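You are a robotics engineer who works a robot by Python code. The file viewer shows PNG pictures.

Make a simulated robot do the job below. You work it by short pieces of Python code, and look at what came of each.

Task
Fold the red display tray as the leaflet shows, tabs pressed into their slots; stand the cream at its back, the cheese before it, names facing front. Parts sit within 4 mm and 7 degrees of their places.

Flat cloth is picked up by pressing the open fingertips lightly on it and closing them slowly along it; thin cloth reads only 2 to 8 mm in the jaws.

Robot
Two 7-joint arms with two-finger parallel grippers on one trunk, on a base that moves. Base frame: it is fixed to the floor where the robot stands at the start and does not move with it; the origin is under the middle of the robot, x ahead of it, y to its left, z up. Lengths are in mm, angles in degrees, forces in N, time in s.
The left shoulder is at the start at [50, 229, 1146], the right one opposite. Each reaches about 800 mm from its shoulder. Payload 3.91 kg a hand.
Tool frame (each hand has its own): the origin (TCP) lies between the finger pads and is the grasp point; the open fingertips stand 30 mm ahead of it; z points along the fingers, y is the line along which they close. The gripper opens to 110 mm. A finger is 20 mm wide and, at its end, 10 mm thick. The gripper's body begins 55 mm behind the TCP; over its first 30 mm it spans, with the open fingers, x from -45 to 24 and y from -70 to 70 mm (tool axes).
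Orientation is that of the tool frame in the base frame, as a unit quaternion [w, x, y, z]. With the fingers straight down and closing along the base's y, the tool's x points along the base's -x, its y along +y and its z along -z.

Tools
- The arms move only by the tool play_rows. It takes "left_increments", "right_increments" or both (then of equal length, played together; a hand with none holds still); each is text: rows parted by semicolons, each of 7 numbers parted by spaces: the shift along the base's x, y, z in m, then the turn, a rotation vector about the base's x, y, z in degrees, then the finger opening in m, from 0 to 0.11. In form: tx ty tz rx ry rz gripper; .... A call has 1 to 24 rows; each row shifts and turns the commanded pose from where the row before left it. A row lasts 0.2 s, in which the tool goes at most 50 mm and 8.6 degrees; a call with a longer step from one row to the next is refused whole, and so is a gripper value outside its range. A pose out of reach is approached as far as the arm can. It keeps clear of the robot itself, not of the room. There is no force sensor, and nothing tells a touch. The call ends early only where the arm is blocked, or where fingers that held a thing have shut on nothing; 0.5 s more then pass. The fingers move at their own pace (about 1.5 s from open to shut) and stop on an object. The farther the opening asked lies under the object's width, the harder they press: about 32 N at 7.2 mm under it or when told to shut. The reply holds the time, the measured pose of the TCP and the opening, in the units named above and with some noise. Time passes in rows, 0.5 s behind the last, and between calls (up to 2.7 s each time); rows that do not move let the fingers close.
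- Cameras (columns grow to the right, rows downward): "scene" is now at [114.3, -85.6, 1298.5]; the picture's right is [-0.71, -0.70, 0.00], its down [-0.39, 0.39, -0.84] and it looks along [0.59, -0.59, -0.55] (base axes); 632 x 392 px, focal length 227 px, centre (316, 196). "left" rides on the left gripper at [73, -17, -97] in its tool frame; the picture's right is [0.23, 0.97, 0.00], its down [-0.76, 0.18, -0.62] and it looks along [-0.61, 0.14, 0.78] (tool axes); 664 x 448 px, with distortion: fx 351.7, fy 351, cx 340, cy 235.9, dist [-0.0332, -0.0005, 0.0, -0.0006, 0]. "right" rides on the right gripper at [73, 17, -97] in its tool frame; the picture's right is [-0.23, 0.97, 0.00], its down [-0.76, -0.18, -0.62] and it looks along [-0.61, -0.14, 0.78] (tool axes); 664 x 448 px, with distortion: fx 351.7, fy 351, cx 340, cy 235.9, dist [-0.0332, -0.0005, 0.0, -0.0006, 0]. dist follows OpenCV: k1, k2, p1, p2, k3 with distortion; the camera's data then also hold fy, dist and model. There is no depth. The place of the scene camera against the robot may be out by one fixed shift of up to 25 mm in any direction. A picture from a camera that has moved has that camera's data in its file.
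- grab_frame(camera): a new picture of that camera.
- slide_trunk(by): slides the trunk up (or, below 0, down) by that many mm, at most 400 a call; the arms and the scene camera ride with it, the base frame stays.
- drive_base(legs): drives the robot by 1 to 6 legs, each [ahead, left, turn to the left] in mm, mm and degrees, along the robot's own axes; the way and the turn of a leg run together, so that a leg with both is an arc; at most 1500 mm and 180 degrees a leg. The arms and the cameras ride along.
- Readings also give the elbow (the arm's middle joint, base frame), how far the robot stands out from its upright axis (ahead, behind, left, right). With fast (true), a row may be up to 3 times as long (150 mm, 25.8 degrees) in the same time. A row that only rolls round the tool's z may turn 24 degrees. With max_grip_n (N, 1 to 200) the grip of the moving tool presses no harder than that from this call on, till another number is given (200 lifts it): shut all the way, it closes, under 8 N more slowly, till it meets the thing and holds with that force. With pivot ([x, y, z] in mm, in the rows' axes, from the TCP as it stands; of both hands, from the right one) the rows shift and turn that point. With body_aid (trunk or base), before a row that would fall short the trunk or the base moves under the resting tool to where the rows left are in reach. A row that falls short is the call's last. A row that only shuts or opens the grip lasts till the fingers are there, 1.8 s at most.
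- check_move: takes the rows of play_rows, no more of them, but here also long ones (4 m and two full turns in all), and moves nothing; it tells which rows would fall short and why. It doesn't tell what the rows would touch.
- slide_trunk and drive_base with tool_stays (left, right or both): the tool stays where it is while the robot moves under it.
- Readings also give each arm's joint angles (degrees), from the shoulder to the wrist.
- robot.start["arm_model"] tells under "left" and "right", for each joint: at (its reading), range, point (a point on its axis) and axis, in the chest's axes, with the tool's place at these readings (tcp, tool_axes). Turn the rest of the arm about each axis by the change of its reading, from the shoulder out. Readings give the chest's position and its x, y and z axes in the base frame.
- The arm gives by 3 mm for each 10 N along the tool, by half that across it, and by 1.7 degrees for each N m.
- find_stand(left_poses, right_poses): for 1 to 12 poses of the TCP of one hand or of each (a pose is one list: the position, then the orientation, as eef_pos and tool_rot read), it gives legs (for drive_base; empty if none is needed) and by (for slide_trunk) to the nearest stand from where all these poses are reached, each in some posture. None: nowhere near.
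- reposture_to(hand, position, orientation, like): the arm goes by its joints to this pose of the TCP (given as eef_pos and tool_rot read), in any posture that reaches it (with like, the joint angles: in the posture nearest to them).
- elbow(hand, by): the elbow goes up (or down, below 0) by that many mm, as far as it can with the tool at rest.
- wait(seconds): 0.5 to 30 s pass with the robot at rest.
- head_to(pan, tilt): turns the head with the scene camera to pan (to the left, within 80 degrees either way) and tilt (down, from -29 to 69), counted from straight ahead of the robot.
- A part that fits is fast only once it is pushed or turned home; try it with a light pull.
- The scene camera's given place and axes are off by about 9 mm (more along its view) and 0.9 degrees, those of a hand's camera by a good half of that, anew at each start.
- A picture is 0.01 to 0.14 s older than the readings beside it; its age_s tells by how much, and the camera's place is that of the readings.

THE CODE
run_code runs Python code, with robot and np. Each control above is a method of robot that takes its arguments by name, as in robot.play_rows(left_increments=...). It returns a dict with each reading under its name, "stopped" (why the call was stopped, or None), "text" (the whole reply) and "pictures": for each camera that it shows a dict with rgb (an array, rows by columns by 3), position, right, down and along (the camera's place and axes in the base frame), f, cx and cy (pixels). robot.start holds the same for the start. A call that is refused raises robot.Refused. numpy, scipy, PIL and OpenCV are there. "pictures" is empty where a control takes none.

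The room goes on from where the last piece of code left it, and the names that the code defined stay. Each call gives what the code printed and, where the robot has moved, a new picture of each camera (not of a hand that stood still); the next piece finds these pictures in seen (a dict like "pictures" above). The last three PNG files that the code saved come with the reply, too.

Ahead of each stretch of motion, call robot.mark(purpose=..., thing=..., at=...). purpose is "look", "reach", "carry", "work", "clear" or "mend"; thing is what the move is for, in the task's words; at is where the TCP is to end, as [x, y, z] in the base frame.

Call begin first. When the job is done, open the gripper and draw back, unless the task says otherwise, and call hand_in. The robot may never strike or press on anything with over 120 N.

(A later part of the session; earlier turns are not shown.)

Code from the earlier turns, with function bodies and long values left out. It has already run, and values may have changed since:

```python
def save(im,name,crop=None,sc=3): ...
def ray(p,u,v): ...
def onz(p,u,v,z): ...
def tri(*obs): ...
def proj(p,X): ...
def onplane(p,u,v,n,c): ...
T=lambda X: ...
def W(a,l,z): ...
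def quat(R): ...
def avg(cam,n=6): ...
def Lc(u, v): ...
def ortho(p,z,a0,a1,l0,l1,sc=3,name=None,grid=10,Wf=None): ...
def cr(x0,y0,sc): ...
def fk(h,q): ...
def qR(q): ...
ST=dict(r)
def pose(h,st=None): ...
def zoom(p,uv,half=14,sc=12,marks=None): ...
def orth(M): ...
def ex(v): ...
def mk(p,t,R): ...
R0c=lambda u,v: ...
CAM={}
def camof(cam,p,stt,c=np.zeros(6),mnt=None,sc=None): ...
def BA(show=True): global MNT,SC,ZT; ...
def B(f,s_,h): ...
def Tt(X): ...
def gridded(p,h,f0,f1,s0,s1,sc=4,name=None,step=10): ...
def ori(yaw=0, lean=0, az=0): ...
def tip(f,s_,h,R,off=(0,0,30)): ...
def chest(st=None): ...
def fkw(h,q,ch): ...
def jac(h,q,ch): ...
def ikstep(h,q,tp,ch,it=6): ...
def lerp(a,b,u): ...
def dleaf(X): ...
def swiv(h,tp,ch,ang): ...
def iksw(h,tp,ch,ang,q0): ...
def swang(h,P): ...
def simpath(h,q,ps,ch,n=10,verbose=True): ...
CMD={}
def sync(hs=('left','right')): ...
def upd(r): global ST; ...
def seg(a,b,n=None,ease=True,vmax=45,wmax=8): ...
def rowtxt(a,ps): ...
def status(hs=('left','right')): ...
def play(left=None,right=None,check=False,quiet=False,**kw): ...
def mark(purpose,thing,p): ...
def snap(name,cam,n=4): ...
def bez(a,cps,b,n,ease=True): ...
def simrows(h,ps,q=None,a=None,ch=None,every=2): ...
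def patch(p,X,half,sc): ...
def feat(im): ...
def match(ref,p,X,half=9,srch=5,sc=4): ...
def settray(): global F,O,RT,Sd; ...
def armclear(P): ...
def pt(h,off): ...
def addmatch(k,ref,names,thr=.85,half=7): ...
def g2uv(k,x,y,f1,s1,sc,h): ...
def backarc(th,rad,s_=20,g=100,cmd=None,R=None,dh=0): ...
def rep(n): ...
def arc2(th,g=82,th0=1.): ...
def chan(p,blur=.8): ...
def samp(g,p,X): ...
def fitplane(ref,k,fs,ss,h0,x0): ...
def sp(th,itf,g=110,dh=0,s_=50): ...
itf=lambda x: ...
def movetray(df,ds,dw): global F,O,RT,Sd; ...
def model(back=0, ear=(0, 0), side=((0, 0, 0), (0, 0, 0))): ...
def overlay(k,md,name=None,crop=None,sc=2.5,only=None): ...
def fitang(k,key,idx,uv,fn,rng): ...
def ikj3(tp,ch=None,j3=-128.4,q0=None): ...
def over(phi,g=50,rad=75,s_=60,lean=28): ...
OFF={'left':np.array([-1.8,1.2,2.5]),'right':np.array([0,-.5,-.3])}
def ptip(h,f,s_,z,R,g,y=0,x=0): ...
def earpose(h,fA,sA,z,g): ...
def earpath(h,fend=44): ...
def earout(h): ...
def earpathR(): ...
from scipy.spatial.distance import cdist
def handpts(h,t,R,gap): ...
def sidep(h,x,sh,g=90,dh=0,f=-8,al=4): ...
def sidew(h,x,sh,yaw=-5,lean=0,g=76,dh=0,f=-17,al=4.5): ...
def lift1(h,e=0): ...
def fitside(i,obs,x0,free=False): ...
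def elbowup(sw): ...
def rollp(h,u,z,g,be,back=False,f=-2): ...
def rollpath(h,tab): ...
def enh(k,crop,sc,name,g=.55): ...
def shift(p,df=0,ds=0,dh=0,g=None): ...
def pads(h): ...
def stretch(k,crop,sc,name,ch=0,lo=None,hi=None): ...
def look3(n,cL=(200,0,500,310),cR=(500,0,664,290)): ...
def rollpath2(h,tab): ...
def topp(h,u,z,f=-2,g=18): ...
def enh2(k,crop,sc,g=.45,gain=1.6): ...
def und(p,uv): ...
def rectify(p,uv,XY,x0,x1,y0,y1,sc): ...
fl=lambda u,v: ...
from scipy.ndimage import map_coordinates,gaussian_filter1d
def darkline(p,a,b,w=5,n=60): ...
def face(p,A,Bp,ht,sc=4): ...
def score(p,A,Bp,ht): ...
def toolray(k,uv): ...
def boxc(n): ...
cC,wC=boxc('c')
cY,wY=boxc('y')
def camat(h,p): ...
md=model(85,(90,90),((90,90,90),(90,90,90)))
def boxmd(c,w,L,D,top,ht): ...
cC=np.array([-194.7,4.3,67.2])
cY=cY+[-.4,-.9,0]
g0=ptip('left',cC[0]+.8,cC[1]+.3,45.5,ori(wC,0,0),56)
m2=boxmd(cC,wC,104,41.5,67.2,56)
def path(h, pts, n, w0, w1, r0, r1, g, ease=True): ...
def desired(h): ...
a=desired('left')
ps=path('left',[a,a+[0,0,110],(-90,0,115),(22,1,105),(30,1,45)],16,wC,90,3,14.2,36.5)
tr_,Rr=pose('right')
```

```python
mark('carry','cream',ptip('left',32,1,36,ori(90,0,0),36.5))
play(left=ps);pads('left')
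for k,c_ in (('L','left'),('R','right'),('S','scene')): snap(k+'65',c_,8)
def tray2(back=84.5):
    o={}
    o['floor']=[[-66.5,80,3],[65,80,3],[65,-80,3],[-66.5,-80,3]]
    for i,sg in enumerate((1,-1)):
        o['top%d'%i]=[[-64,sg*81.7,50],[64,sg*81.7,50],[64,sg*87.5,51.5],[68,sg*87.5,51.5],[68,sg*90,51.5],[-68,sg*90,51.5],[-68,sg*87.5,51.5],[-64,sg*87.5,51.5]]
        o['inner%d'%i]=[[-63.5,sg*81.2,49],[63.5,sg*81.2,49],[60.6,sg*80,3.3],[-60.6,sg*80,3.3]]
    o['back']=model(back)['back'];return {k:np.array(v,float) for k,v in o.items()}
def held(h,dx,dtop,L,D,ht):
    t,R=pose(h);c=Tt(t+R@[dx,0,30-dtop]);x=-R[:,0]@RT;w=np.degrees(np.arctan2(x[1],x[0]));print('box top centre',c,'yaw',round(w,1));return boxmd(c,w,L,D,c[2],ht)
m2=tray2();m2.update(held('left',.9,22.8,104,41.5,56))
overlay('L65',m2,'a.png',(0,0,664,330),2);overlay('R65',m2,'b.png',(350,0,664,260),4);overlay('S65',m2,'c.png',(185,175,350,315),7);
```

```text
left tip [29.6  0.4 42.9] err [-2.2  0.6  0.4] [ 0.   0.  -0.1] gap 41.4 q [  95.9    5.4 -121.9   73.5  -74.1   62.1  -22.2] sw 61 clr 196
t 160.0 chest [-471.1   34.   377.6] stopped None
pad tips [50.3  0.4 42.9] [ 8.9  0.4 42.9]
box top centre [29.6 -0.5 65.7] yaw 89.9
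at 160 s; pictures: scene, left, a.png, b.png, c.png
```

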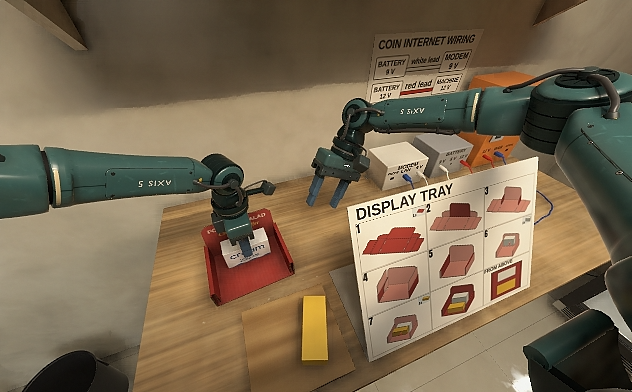

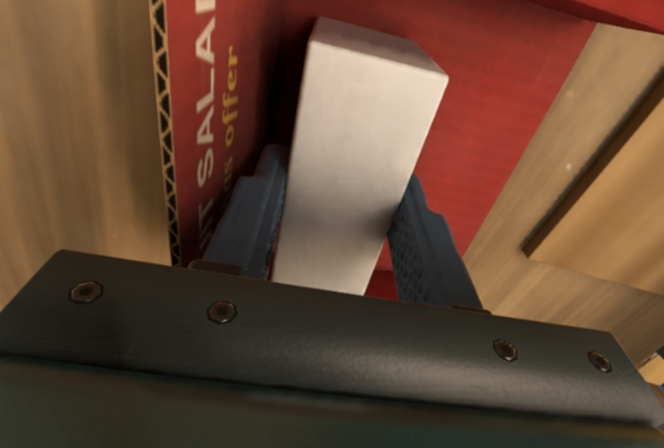

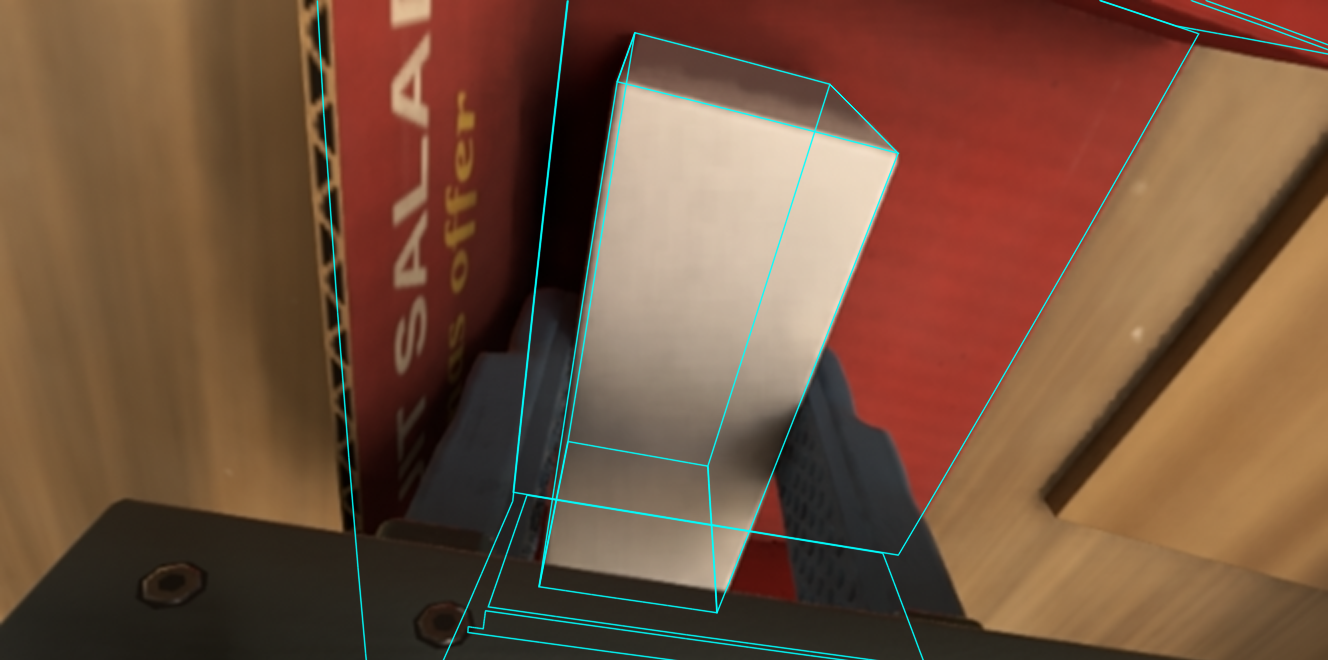

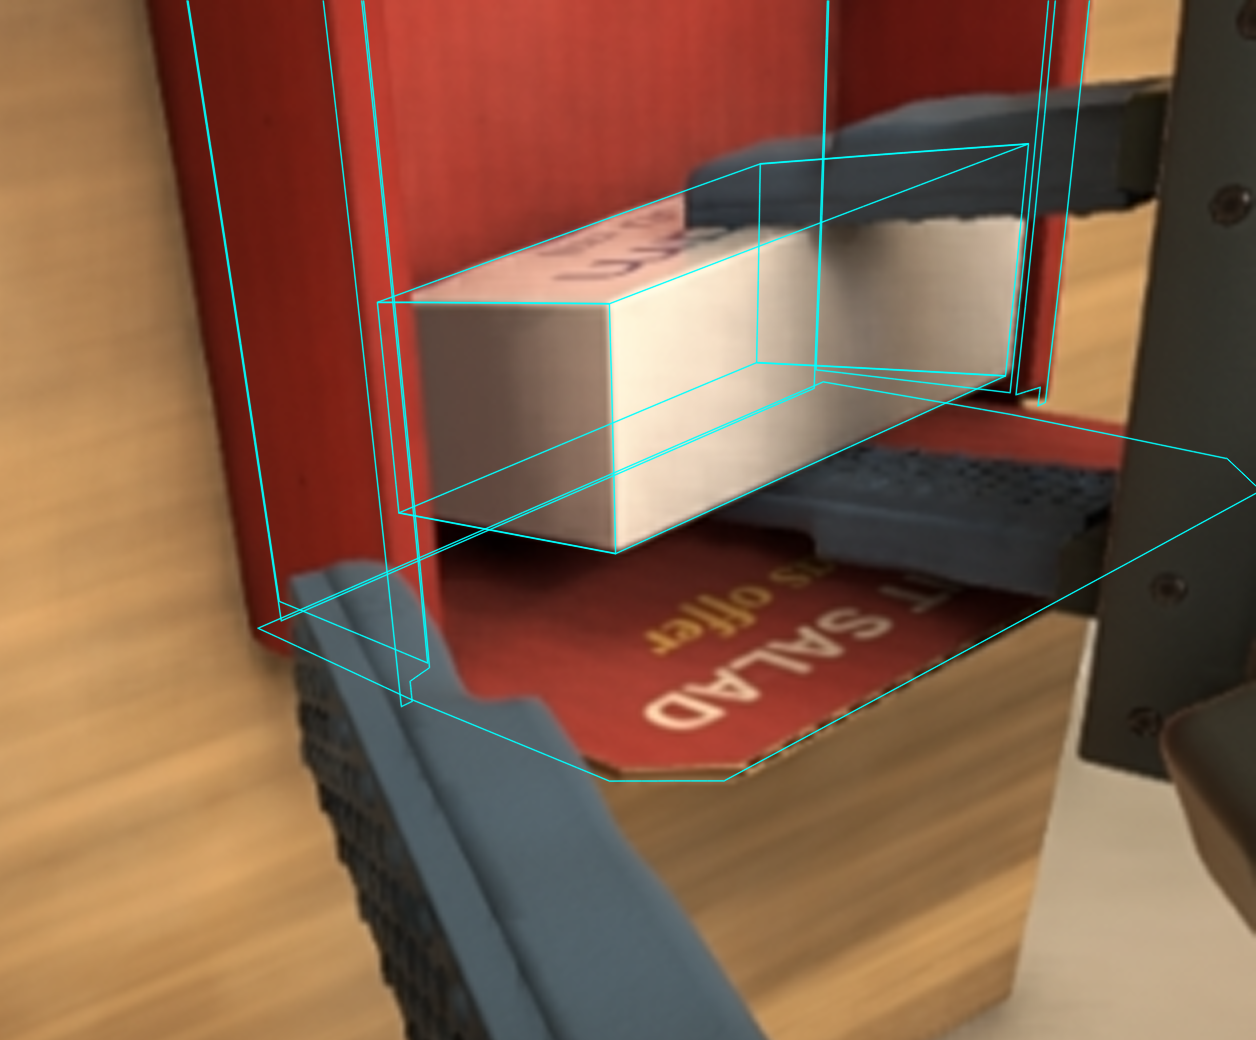

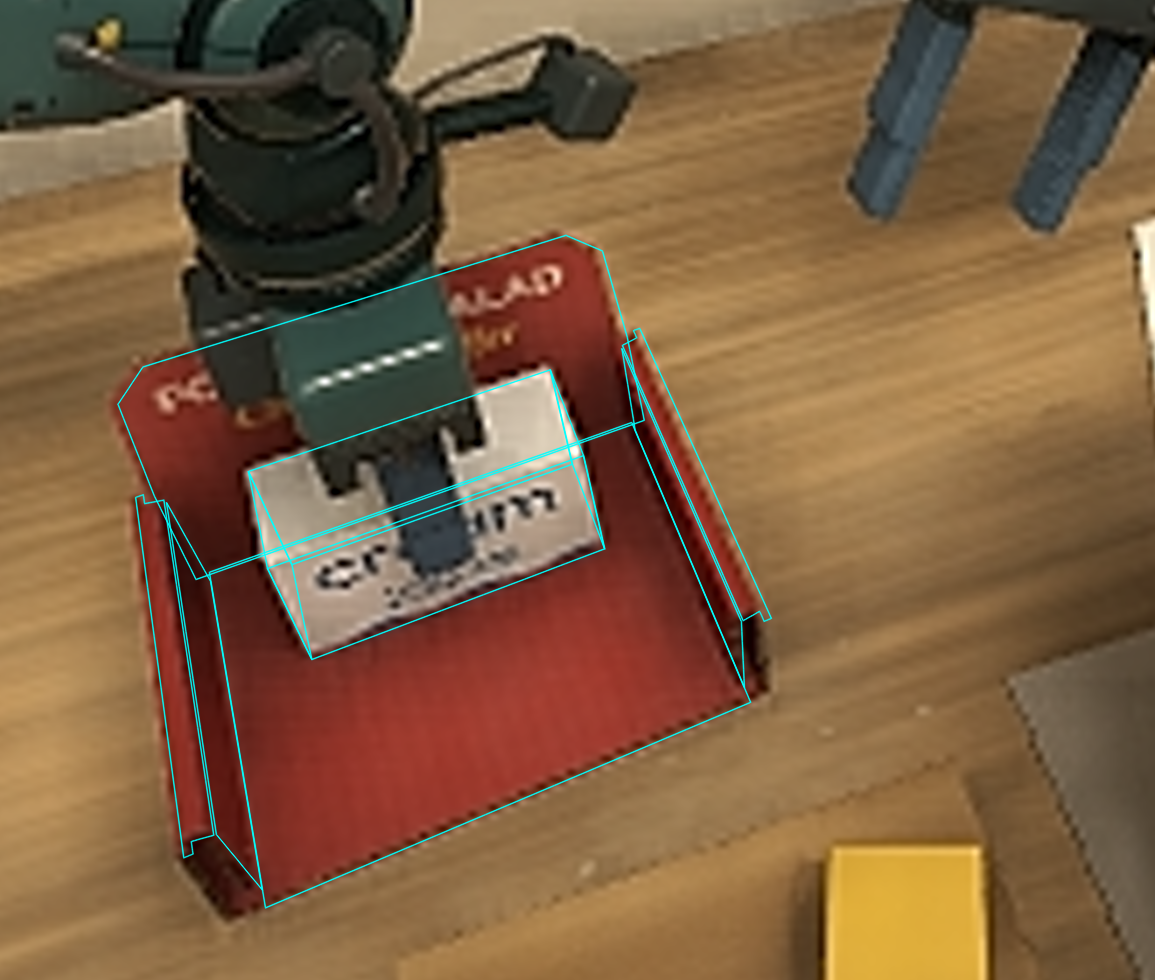

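```python
def edgefit(k,A,Bp,w=6,n=25,ch=0,sign=0,show=False):
    # refine a straight model edge (tray coords) in the picture; returns image points
    p=CAM[k];g=p['rgb'].astype(float)@np.array(ch if np.ndim(ch) else np.eye(3)[ch]);A=np.array(A,float);Bp=np.array(Bp,float);ts=np.arange(-w,w+.01,.25);out=[]
    for u in np.linspace(0,1,n):
        X=A+(Bp-A)*u;c=proj(p,B(*X))[0];d=proj(p,B(*(X+(Bp-A)*.01)))[0]-c;d/=np.linalg.norm(d);nn=np.array([-d[1],d[0]])
        if not(2<c[0]<g.shape[1]-3 and 2<c[1]<g.shape[0]-3): continue
        pr=np.mean([map_coordinates(g,((c+j*d)[1]+ts*nn[1],(c+j*d)[0]+ts*nn[0]),order=1,mode='nearest') for j in(-1.5,-.5,.5,1.5)],0)
        dd=gaussian_filter1d(pr,2.5,order=1,mode='nearest');dd=np.abs(dd) if not sign else dd*sign;out.append(c+nn*ts[np.argmax(dd)])
    return np.array(out)
def edgepos(k,A,Bp,**kw):
    uv=edgefit(k,A,Bp,**kw);P=np.array([Tt(onz(CAM[k],u,v,O[2]+A[2])) for u,v in uv]);ax=int(abs(Bp[0]-A[0])>abs(Bp[1]-A[1]))
    from scipy.stats import theilslopes
    sl=theilslopes(P[:,ax],P[:,1-ax])[0];r=P[:,ax]-sl*(P[:,1-ax]-P[:,1-ax].mean())
    return '%s=%.1f at %.0f slope %.2f deg mad %.2f'%('fs'[ax],np.median(r),P[:,1-ax].mean(),np.degrees(sl),np.median(np.abs(r-np.median(r))))
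print('L front edge',edgepos('L65',(-66.5,-72,3),(-66.5,55,3),ch=1))
print('L right foot',edgepos('L65',(-58,-78,3.3),(-40,-78,3.3),w=4))
print('L left foot',edgepos('L65',(-14,81,3.3),(-22,81,3.3),w=4))
print('R left foot',edgepos('R63',(-15,81,3.3),(58,81,3.3),w=4))
print('R left top outer',edgepos('R63',(-5,91,51.5),(60,91,51.5),w=5,ch=1))
print('R right bottom outer',edgepos('R63',(-45,-89,1.5),(60,-89,1.5),w=5,ch=1))
print('R right top outer',edgepos('R63',(-40,-89,51.5),(40,-89,51.5),w=4))
print('S left top outer',edgepos('S65',(-60,91,51.5),(60,91,51.5),w=2.5,ch=1))
print('S right top outer',edgepos('S65',(-60,-89,51.5),(60,-89,51.5),w=2.5,ch=1))
print('R box right end',edgepos('R65',(12,-52.5,65.7),(47,-52.5,65.7),w=4,ch=1))
print('R box left end',edgepos('R65',(26,51.5,65.7),(47,51.5,65.7),w=3,ch=1))
print('R box rear',edgepos('R65',(50.3,-48,65.7),(50.3,48,65.7),w=3,ch=1))
print('L box right end',edgepos('L65',(12,-52.5,65.7),(47,-52.5,65.7),w=4,ch=1))
```

```text
L front edge f=-67.5 at -8 slope -0.09 deg mad 0.03
L right foot s=-77.3 at -49 slope 0.59 deg mad 0.06
L left foot s=83.1 at -18 slope 4.83 deg mad 0.26
R left foot s=81.3 at 22 slope 3.48 deg mad 0.54
R left top outer s=91.0 at 27 slope 0.00 deg mad 0.00
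R right bottom outer s=-87.0 at 8 slope 0.20 deg mad 0.00
R right top outer s=-88.6 at 0 slope 0.05 deg mad 0.00
S left top outer s=91.5 at 0 slope 0.04 deg mad 0.00
S right top outer s=-87.7 at -0 slope 0.12 deg mad 0.08
R box right end s=-52.7 at 29 slope -0.03 deg mad 0.00
R box left end s=53.1 at 37 slope 0.16 deg mad 0.00
R box rear f=50.3 at -0 slope 0.00 deg mad 0.21
L box right end s=-52.7 at 30 slope 0.02 deg mad 0.00
at 160 s; pictures: none, as the robot has not moved
```

```python
movetray(-.8,2.2,0);cY=cY+[.8,-2.2,0]
c=CMD['left'];ps=[shift(c,1.8,3,-2),shift(c,1.8,3,-5.5),shift(c,1.8,3,-8.5)]
mark('carry','cream',ps[-1])
play(left=ps);pads('left')
for k,c_ in (('L','left'),('R','right'),('S','scene')): snap(k+'66',c_,8)
m2=tray2();m2.update(held('left',.7,22.8,104.5,41.5,56))
overlay('L66',m2,'a.png',(0,0,664,330),2);overlay('R66',m2,'b.png',(350,0,664,260),4);
print('L front edge',edgepos('L66',(-66.5,-72,3),(-66.5,55,3),ch=1))
print('L right foot',edgepos('L66',(-58,-80,3.3),(-40,-80,3.3),w=4))
```

```text
left tip [32.3  1.9 36.9] err [-2.1  1.3  2.9] [ 0.1 -0.1 -0.1] gap 41.4 q [  95.2    5.4 -122.1   72.9  -74.3   61.8  -22.7] sw 61 clr 198
t 160.9 chest [-470.7   31.8  377.7] stopped None
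pad tips [53.   1.9 36.9] [11.6  1.9 36.8]
box top centre [32.2  1.2 59.7] yaw 89.9
L front edge f=-65.6 at -9 slope -0.09 deg mad 0.04
L right foot s=-79.2 at -53 slope -5.05 deg mad 0.14
at 161 s; pictures: scene, left, a.png, b.png
```

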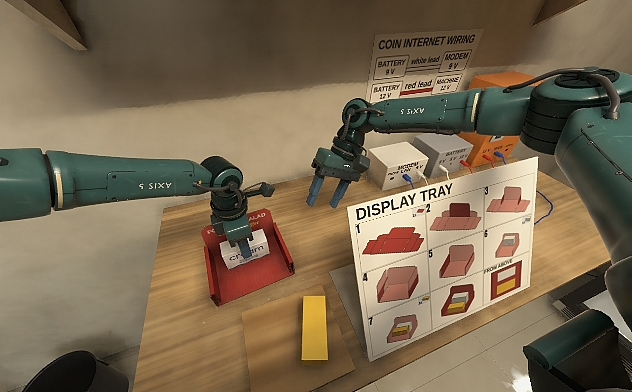

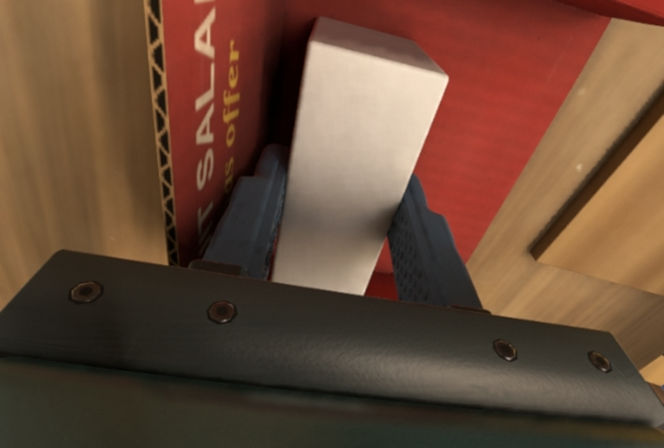

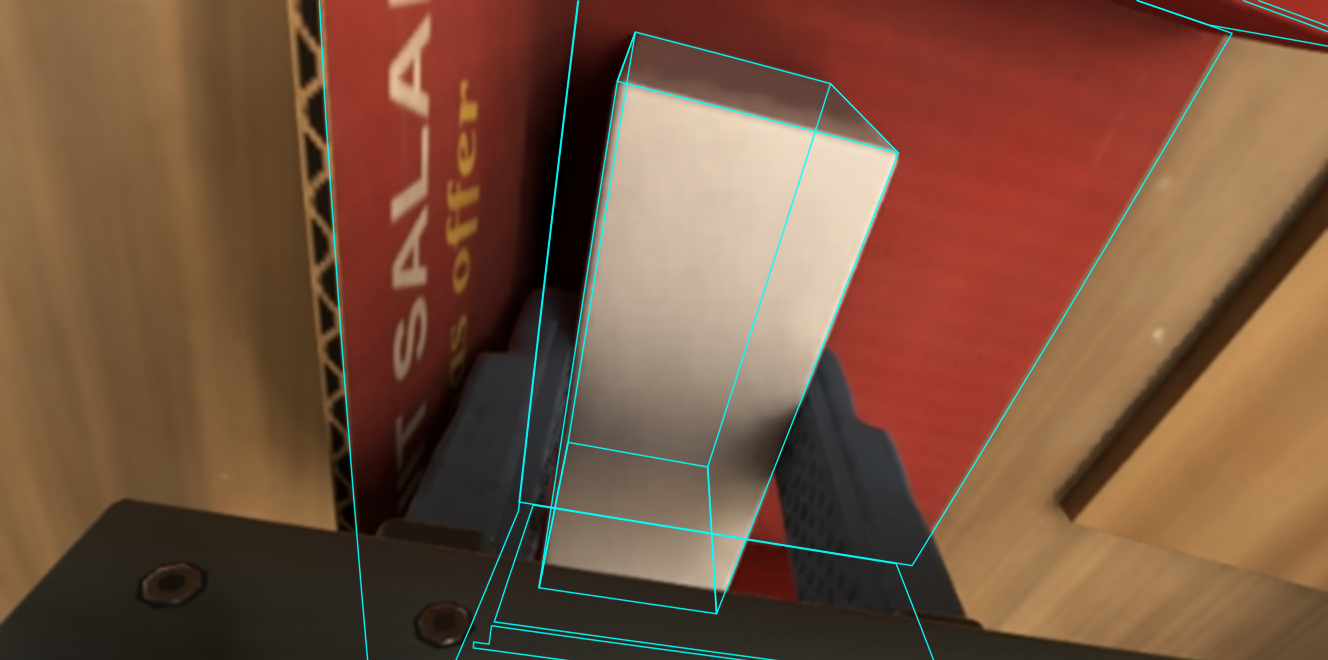

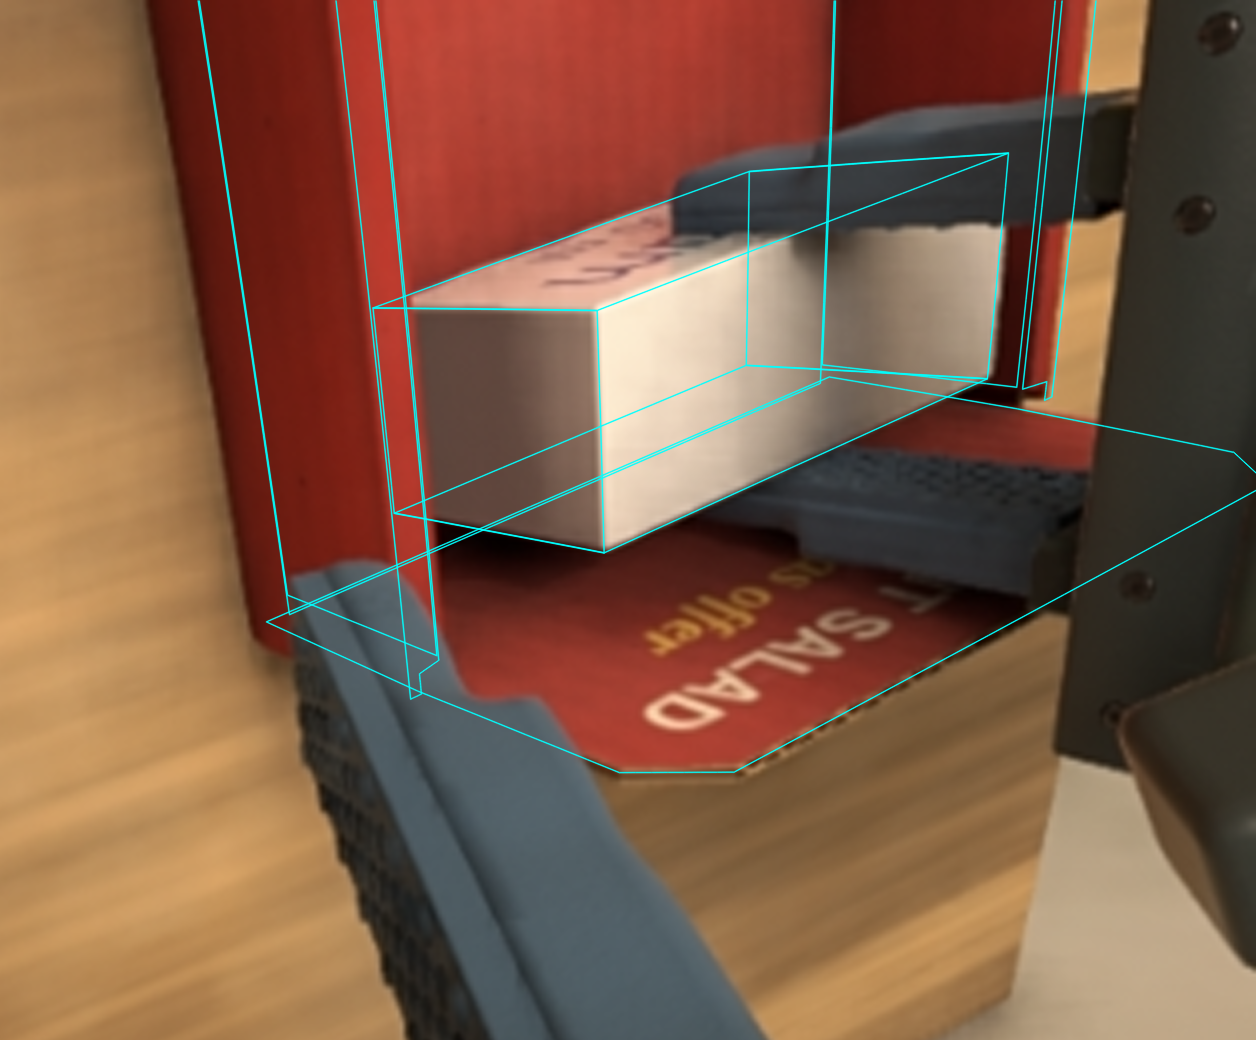

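```python
wG=wY+180;ax=np.array([np.cos(np.radians(wY)),np.sin(np.radians(wY)),0])
for d in (0,5,10):
    for z in (22,40,60,80):
        g=cY-d*ax;p=ptip('left',g[0],g[1],z,ori(wG,0,0),62);H_=handpts('left',*p);dd=dleaf(H_);i=dd.argmin();print(d,z,dd.min().round(1),((H_[i]-p[0])@p[1]).round(),Tt(H_[i]))
gY=cY-8*ax
c=CMD['left'];rel=[shift(c,g=46)]
a=desired('left')
go=path('left',[a,a+[0,0,70],a+[0,0,75],(-130,-40,110),(gY[0],gY[1]+8,95),(gY[0],gY[1]+1,58)],14,90,wG,3,12,[46,46,46]+[64]*11)
q=simrows('left',rel+go,every=1)
print(min(cdist(handpts('left',*p),handpts('right',tr_,Rr,60)).min() for p in go))
print(play(left=rel+go,check=True))
```

```text
0 22 10.8 [  26.   60. -110.] [-200.4 -145.7  159.5]
0 40 11.4 [ 26.  60. -80.] [-200.4 -145.7  147.5]
0 60 12.2 [ 26.  60. -80.] [-200.4 -145.7  167.5]
0 80 11.2 [ 26.  60. -55.] [-200.4 -145.7  162.5]
5 22 13.7 [  26.   60. -110.] [-204.9 -143.6  159.5]
5 40 12.3 [ 26.  60. -80.] [-204.9 -143.6  147.5]
5 60 12.6 [ 26.  60. -55.] [-204.9 -143.6  142.5]
5 80 14.4 [ 26.  60. -55.] [-204.9 -143.6  162.5]
10 22 14.8 [ 26.  60. -80.] [-209.5 -141.5  129.5]
10 40 14.6 [ 26.  60. -80.] [-209.5 -141.5  147.5]
10 60 14.1 [ 26.  60. -55.] [-209.5 -141.5  142.5]
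10 80 18.2 [ 26.  60. -55.] [-209.5 -141.5  162.5]
  [34.4  0.7 34. ] [  94.4    5.1 -122.2   71.6  -74.2   61.8  -23.6] sw 61 [201.4 197.2  -0.1  -0.   -0. ]
  [34.3  0.6 44.1] [  95.6    5.5 -121.7   72.4  -73.7   62.5  -23.5] sw 61 [201.  193.8  -0.  -10.1  -0. ]
  [32.8  0.2 64.1] [  97.9    6.3 -120.8   74.2  -72.8   64.   -23. ] sw 61 [200.3 186.1  -0.  -20.1  -0. ]
  [21.  -2.9 85.5] [ 100.8    7.  -119.9   78.1  -72.1   65.1  -20.5] sw 61 [192.4 170.7  -0.1 -24.6  -0. ]
  [-1.1 -8.8 95.7] [ 103.5    7.  -120.1   83.3  -71.7   64.3   -9. ] sw 60 [175.5 147.6  -0.1 -25.   -7.3]
  [-25.  -15.3  99.8] [ 105.6    6.4 -120.6   88.2  -71.6   62.8    2.8] sw 58 [156.8 125.7  -0.1 -25.2  -7.3]
  [-49.2 -22.1 101.1] [ 107.4    5.3 -121.2   92.5  -71.6   61.1   14.7] sw 57 [138.6 105.6  -0.1 -25.2  -7.3]
  [-73.4 -29.  100.8] [ 109.     3.7 -121.6   96.4  -71.7   59.3   26.5] sw 55 [121.5  87.4  -0.1 -25.2  -7.3]
  [-97.5 -36.1  99.4] [ 110.4    1.7 -122.    99.7  -71.9   57.3   38.3] sw 54 [106.4  71.1  -0.1 -25.2  -7.3]
  [-121.5  -43.4   96.7] [ 111.8   -0.8 -122.3  102.6  -72.1   55.2   50.2] sw 52 [ 93.8  57.3  -0.1 -25.2  -7.3]
  [-145.2  -50.9   92.8] [ 113.    -3.8 -122.6  104.9  -72.3   53.1   62. ] sw 51 [ 84.5  46.1  -0.1 -25.2  -7.3]
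  [-168.4  -58.7   87. ] [ 113.9   -7.1 -122.8  106.7  -72.7   50.9   73.8] sw 49 [ 78.9  35.   -0.1 -25.2  -7.3]
  [-190.3  -66.8   77.8] [ 114.4  -11.  -123.3  107.7  -73.3   48.5   85.5] sw 47 [ 76.8  25.   -0.1 -25.1  -7.3]
  [-204.   -73.5   64.9] [ 113.5  -14.1 -124.   107.3  -74.8   47.    88.8] sw 47 [ 73.8  17.1  -0.  -19.9  -0. ]
  [-206.2  -76.    55.5] [ 112.4  -15.3 -125.   106.5  -75.7   46.2   89.6] sw 46 [ 69.9  14.4  -0.  -10.   -0. ]
left min [ 69.9  14.4  -0.1 -25.2  -7.3] q [ 112.4  -15.3 -125.   106.5  -75.7   46.2   89.6] sw 46
67.92387878408896
every row is in reach
at 161 s; pictures: scene
```

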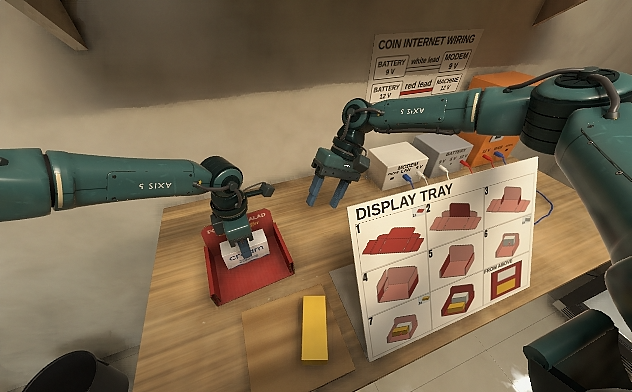

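```python
up=[shift(c,0,0,12,46),shift(c,0,0,34,46)]
go=path('left',[a+[0,0,34],a+[0,0,80],(-130,-40,105),(gY[0],gY[1]+10,95),(gY[0],gY[1]+2,58)],13,90,wG,1,10.5,[46]+[62]*12)
gr=ptip('left',gY[0],gY[1],22,ori(wG,0,0),58)
print(play(left=rel+up+go+[gr],check=True))
mark('clear','cream',up[-1])
play(left=rel,quiet=True);print(ST['left_finger_gap'])
mark('reach','cheese',go[-1])
play(left=up+go)
for k,c_ in (('L','left'),('R','right'),('S','scene')): snap(k+'67',c_,8)
m2=tray2();m2.update(boxmd((32,0),90,104.5,41.5,59.5,56.5))
overlay('R67',m2,'b.png',(350,0,664,260),4);
overlay('L67',boxmd(cY,wY,109,44.3,44,33),'a.png',(200,0,500,320),3.5);save(CAM['S67'],'c.png',(220,190,420,390),5)
```

```text
every row is in reach
45.7
left tip [-207.8  -75.    54.4] err [-1.5 -0.  -1.1] [-0.2 -0.1  0.3] gap 61.8 q [ 107.5  -12.3 -121.7  107.   -81.5   51.8   92.3] sw 54 clr 72
t 164.9 chest [-469.9   31.6  378.7] stopped None
at 165 s; pictures: scene, left, b.png, a.png, c.png
```

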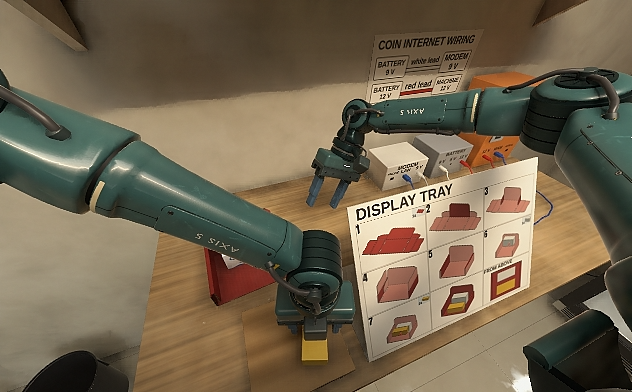

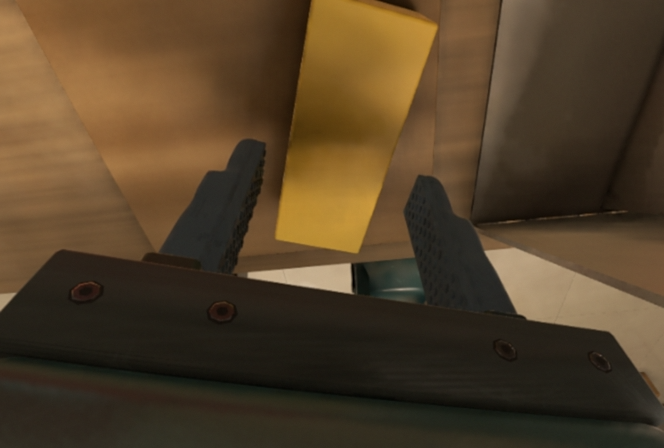

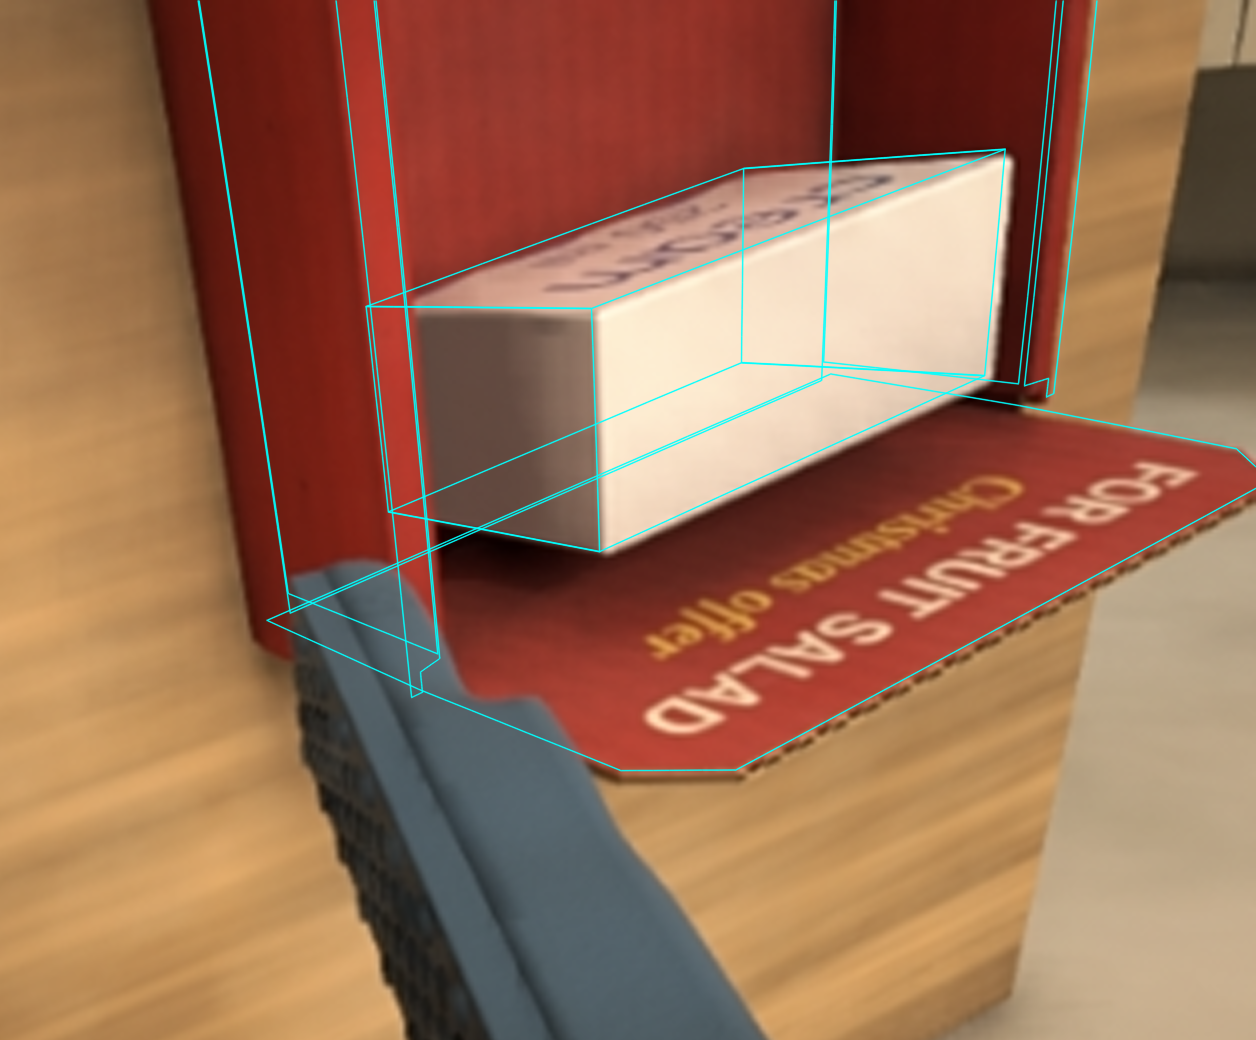

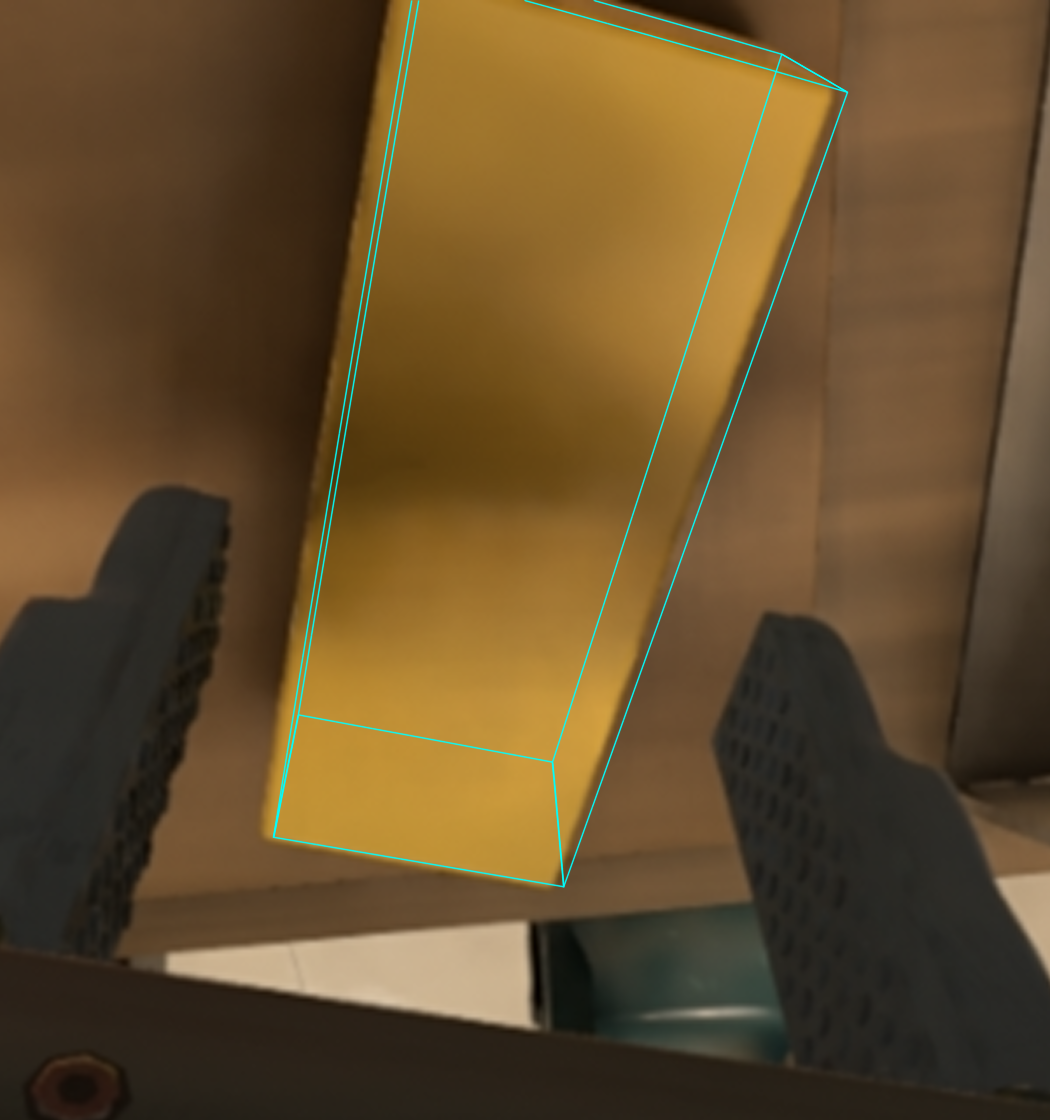

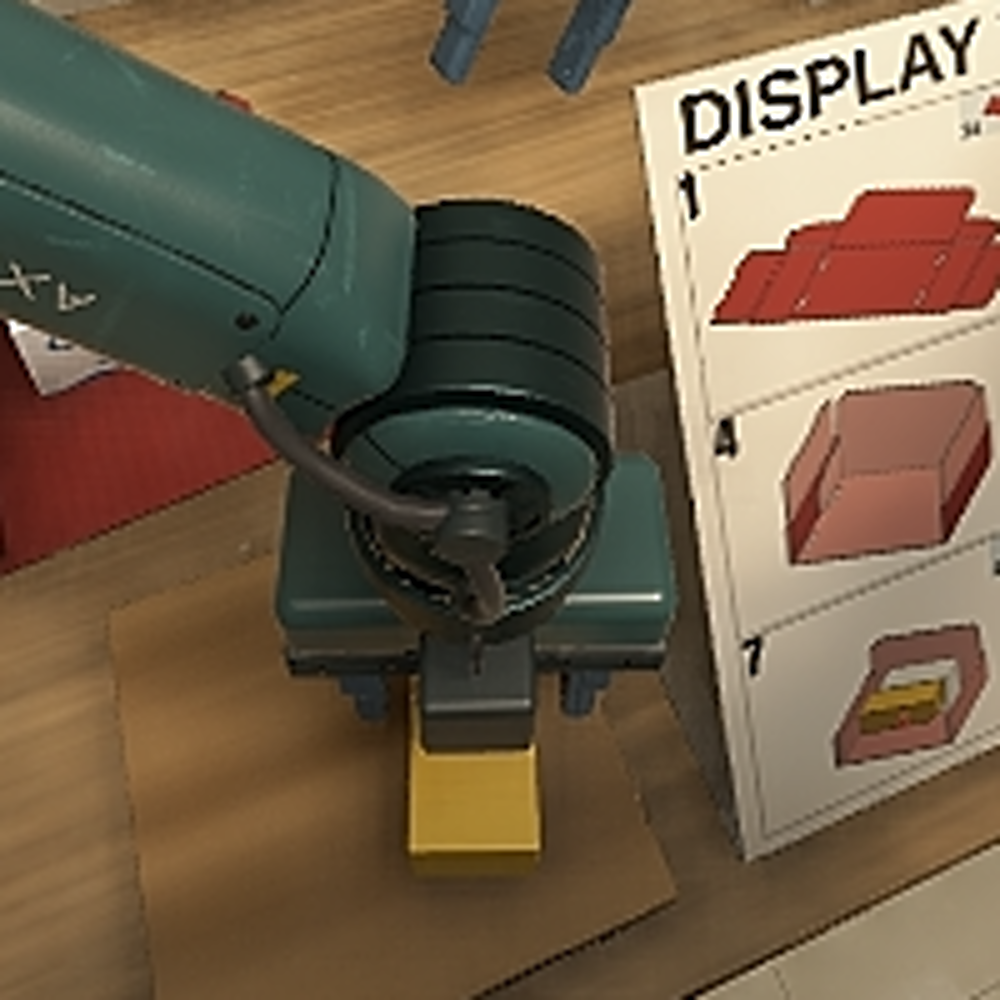

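```python
g0=shift(CMD['left'],.4,.6,-32,56)
mark('reach','cheese',g0)
play(left=seg(CMD['left'],g0,3)+[shift(g0,g=39)]);pads('left')
snap('L68','left',8)
t,R=pose('left');dtop=44-pt('left',[0,0,30])[2]
m2=held('left',7.5,dtop,109,44.3,33)
overlay('L68',m2,'a.png',(200,0,500,320),3.5);
```

```text
left tip [-207.   -74.6   23.2] err [-1.2 -0.2 -0.3] [-0.1  0.  -0.3] gap 44.4 q [  99.9  -11.5 -122.4  104.6  -88.5   54.3   93.2] sw 59 clr 62
t 166.6 chest [-470.2   32.   377.4] stopped None
pad tips [-197.6  -54.4   23.1] [-216.4  -94.7   23.2]
box top centre [-200.2  -77.7   44. ] yaw 155.1
at 167 s; pictures: scene, left, a.png
```

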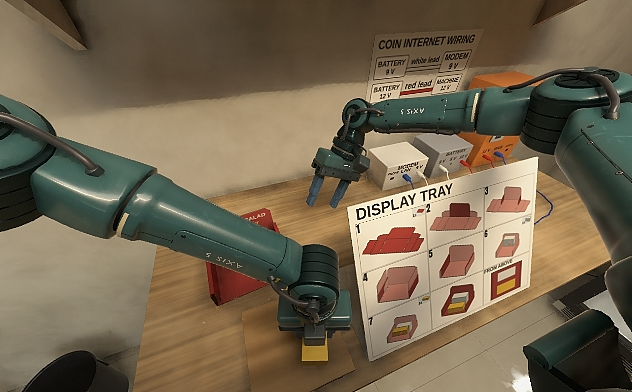

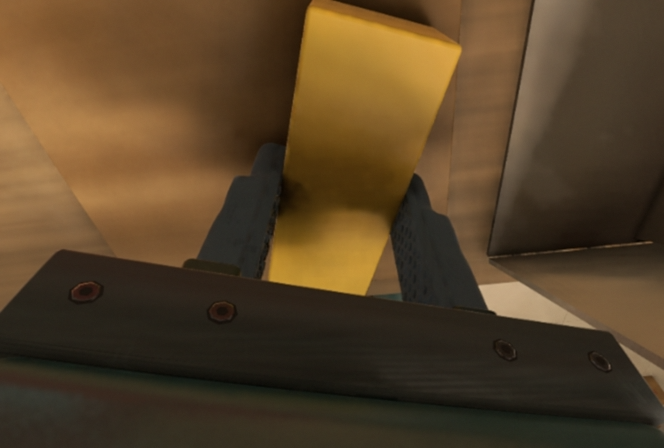

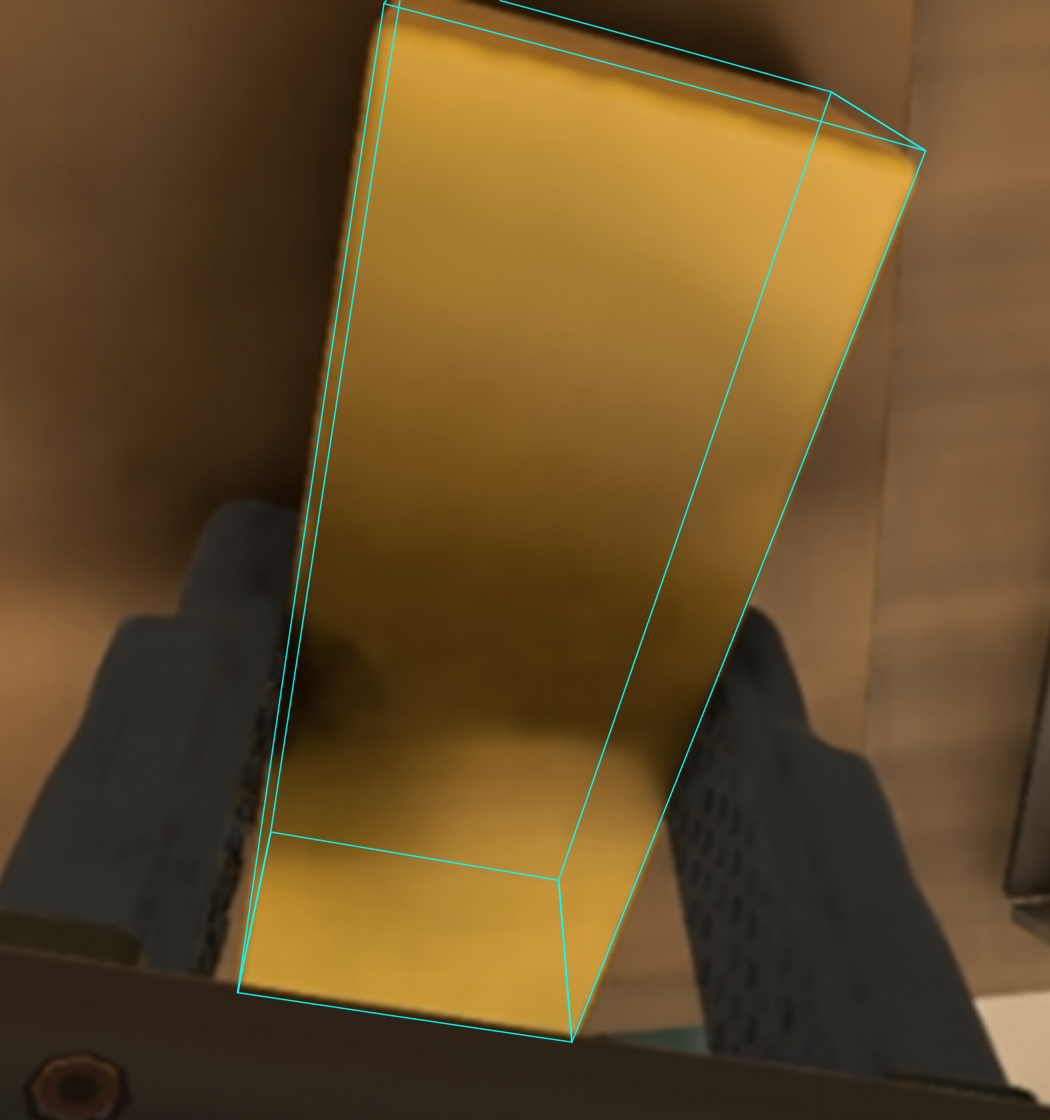

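```python
a=desired('left')
ps=path('left',[a,a+[0,0,35],(-185,-5,60),(-120,8,50),(-45,7,45),(-33,7,25)],13,wG,90,2,10,39)
q=simrows('left',ps,every=1)
wall=np.array([[f,s,h] for f in np.arange(-68,69,4) for s in(-90,-80,80,90) for h in np.arange(0,53,4)])
for p in ps:
    P=np.array([Tt(p[0]+p[1]@[6.8+x,y,z]) for x in np.linspace(-55,55,12) for y in(-22,0,22) for z in(9,42.5)]);print(round(cdist(P,wall).min()),P[:,2].min().round(),end=' | ')
print(min(cdist(handpts('left',*p),handpts('right',tr_,Rr,60)).min() for p in ps))
print(play(left=ps,check=True))
```

```text
[-205.3  -72.9   31.1] [ 100.8  -10.7 -121.8  105.3  -87.7   54.8   92.9] sw 59 [64.5 17.5 -0.  -7.7 -0. ]
  [-200.6  -63.5   42.1] [ 102.4   -8.4 -121.1  107.5  -87.    55.2   92.1] sw 59 [ 73.9  27.3  -0.  -15.3  -0. ]
  [-190.1  -48.6   48.6] [ 103.5   -5.1 -121.3  109.5  -86.9   55.2   82.2] sw 59 [ 85.3  43.3  -0.  -19.3  -8.2]
  [-176.6  -34.9   50.9] [ 103.9   -1.9 -122.   110.4  -86.9   55.1   71.5] sw 59 [ 95.1  59.3  -0.  -19.4  -8.2]
  [-160.9  -23.4   51.2] [ 104.     1.  -122.7  110.2  -86.7   55.1   60.1] sw 58 [103.8  74.8  -0.  -19.4  -8.2]
  [-143.8  -14.1   50.3] [ 103.7    3.4 -123.3  109.1  -86.3   55.2   48.3] sw 59 [111.7  89.6  -0.  -19.4  -8.2]
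  [-125.9   -7.    48.5] [ 103.2    5.4 -123.7  107.2  -85.7   55.5   36.2] sw 59 [119.3 101.   -0.  -19.4  -8.2]
  [-107.3   -1.7   46.2] [ 102.3    6.9 -123.9  104.6  -84.9   55.9   24. ] sw 59 [127.1 105.8  -0.1 -19.4  -8.2]
  [-88.5   2.   43.2] [ 101.3    8.  -123.9  101.5  -84.1   56.5   11.7] sw 60 [135.2 111.   -0.1 -19.4  -8.2]
  [-69.6   4.4  39.4] [ 100.     8.7 -123.6   97.8  -83.3   57.2   -0.5] sw 60 [143.9 116.7  -0.1 -19.4  -8.2]
  [-50.8   5.6  34.3] [  98.7    8.8 -123.6   93.8  -82.3   57.6   -4.6] sw 60 [153.2 133.2  -0.  -19.4  -0. ]
  [-36.7   5.8  27.9] [  97.3    8.5 -123.6   90.2  -81.6   57.7   -7.6] sw 61 [160.8 146.9  -0.  -15.5  -0. ]
  [-31.2   5.8  22.5] [  96.4    8.2 -123.7   88.5  -81.6   57.6   -8.8] sw 61 [164.3 153.5  -0.   -7.7  -0. ]
left min [ 64.5  17.5  -0.1 -19.4  -8.2] q [  96.4    8.2 -123.7   88.5  -81.6   57.6   -8.8] sw 61
72 19.0 | 68 30.0 | 60 36.0 | 52 38.0 | 43 39.0 | 35 38.0 | 29 36.0 | 25 34.0 | 24 31.0 | 23 27.0 | 24 22.0 | 24 15.0 | 24 10.0 | 66.91346316358798
every row is in reach
at 167 s; pictures: scene
```

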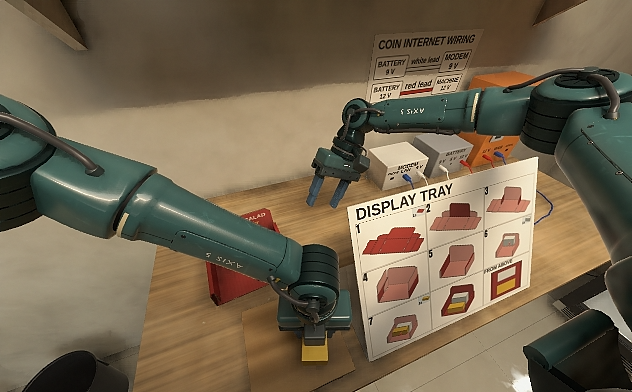

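```python
mark('carry','cheese',ptip('left',-30,7,15.5,ori(90,0,0),39))
play(left=ps);pads('left')
for k,c_ in (('L','left'),('R','right'),('S','scene')): snap(k+'69',c_,8)
m2=tray2();m2.update(held('left',6.8,20.8,109,44.4,33));m2.update({k+'c':v for k,v in boxmd((32,0),90,104.5,41.5,59.5,56.5).items()})
overlay('L69',m2,'a.png',(0,0,664,330),2);overlay('R69',m2,'b.png',(350,0,664,260),4);overlay('S69',m2,'c.png',(185,175,350,315),7);
print('L front edge',edgepos('L69',(-66.5,-72,3),(-66.5,-58,3),ch=1))
print('L right foot',edgepos('L69',(-58,-80,3.3),(-40,-80,3.3),w=4))
print('L cream right end',edgepos('L69',(15,-52,59.5),(49,-52,59.5),w=8,ch=1))
print('L cream front',edgepos('L69',(11.3,-48,59.5),(11.3,-20,59.5),w=8,ch=1))
```

```text
left tip [-31.8   4.4  25.1] err [-0.6 -1.4  2.6] [0.  0.  0.2] gap 44.4 q [  96.9    8.4 -123.5   89.2  -81.4   57.9   -8.4] sw 61 clr 164
t 169.8 chest [-470.    32.7  375.9] stopped None
pad tips [-9.6  4.5 25.1] [-54.    4.3  25.1]
box top centre [-31.8  -2.4  45.9] yaw 90.2
L front edge f=-64.5 at -63 slope -0.17 deg mad 0.02
Traceback (most recent call last):
  File "code124", line 7, in <module>
    print('L right foot',edgepos('L69',(-58,-80,3.3),(-40,-80,3.3),w=4))
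                         ~~~~~~~^^^^^^^^^^^^^^^^^^^^^^^^^^^^^^^^^^^^^^^
  File "code118", line 13, in edgepos
    sl=theilslopes(P[:,ax],P[:,1-ax])[0];r=P[:,ax]-sl*(P[:,1-ax]-P[:,1-ax].mean())
                   ~^^^^^^
IndexError: too many indices for array: array is 1-dimensional, but 2 were indexed
at 170 s; pictures: scene, left, a.png, b.png, c.png
```

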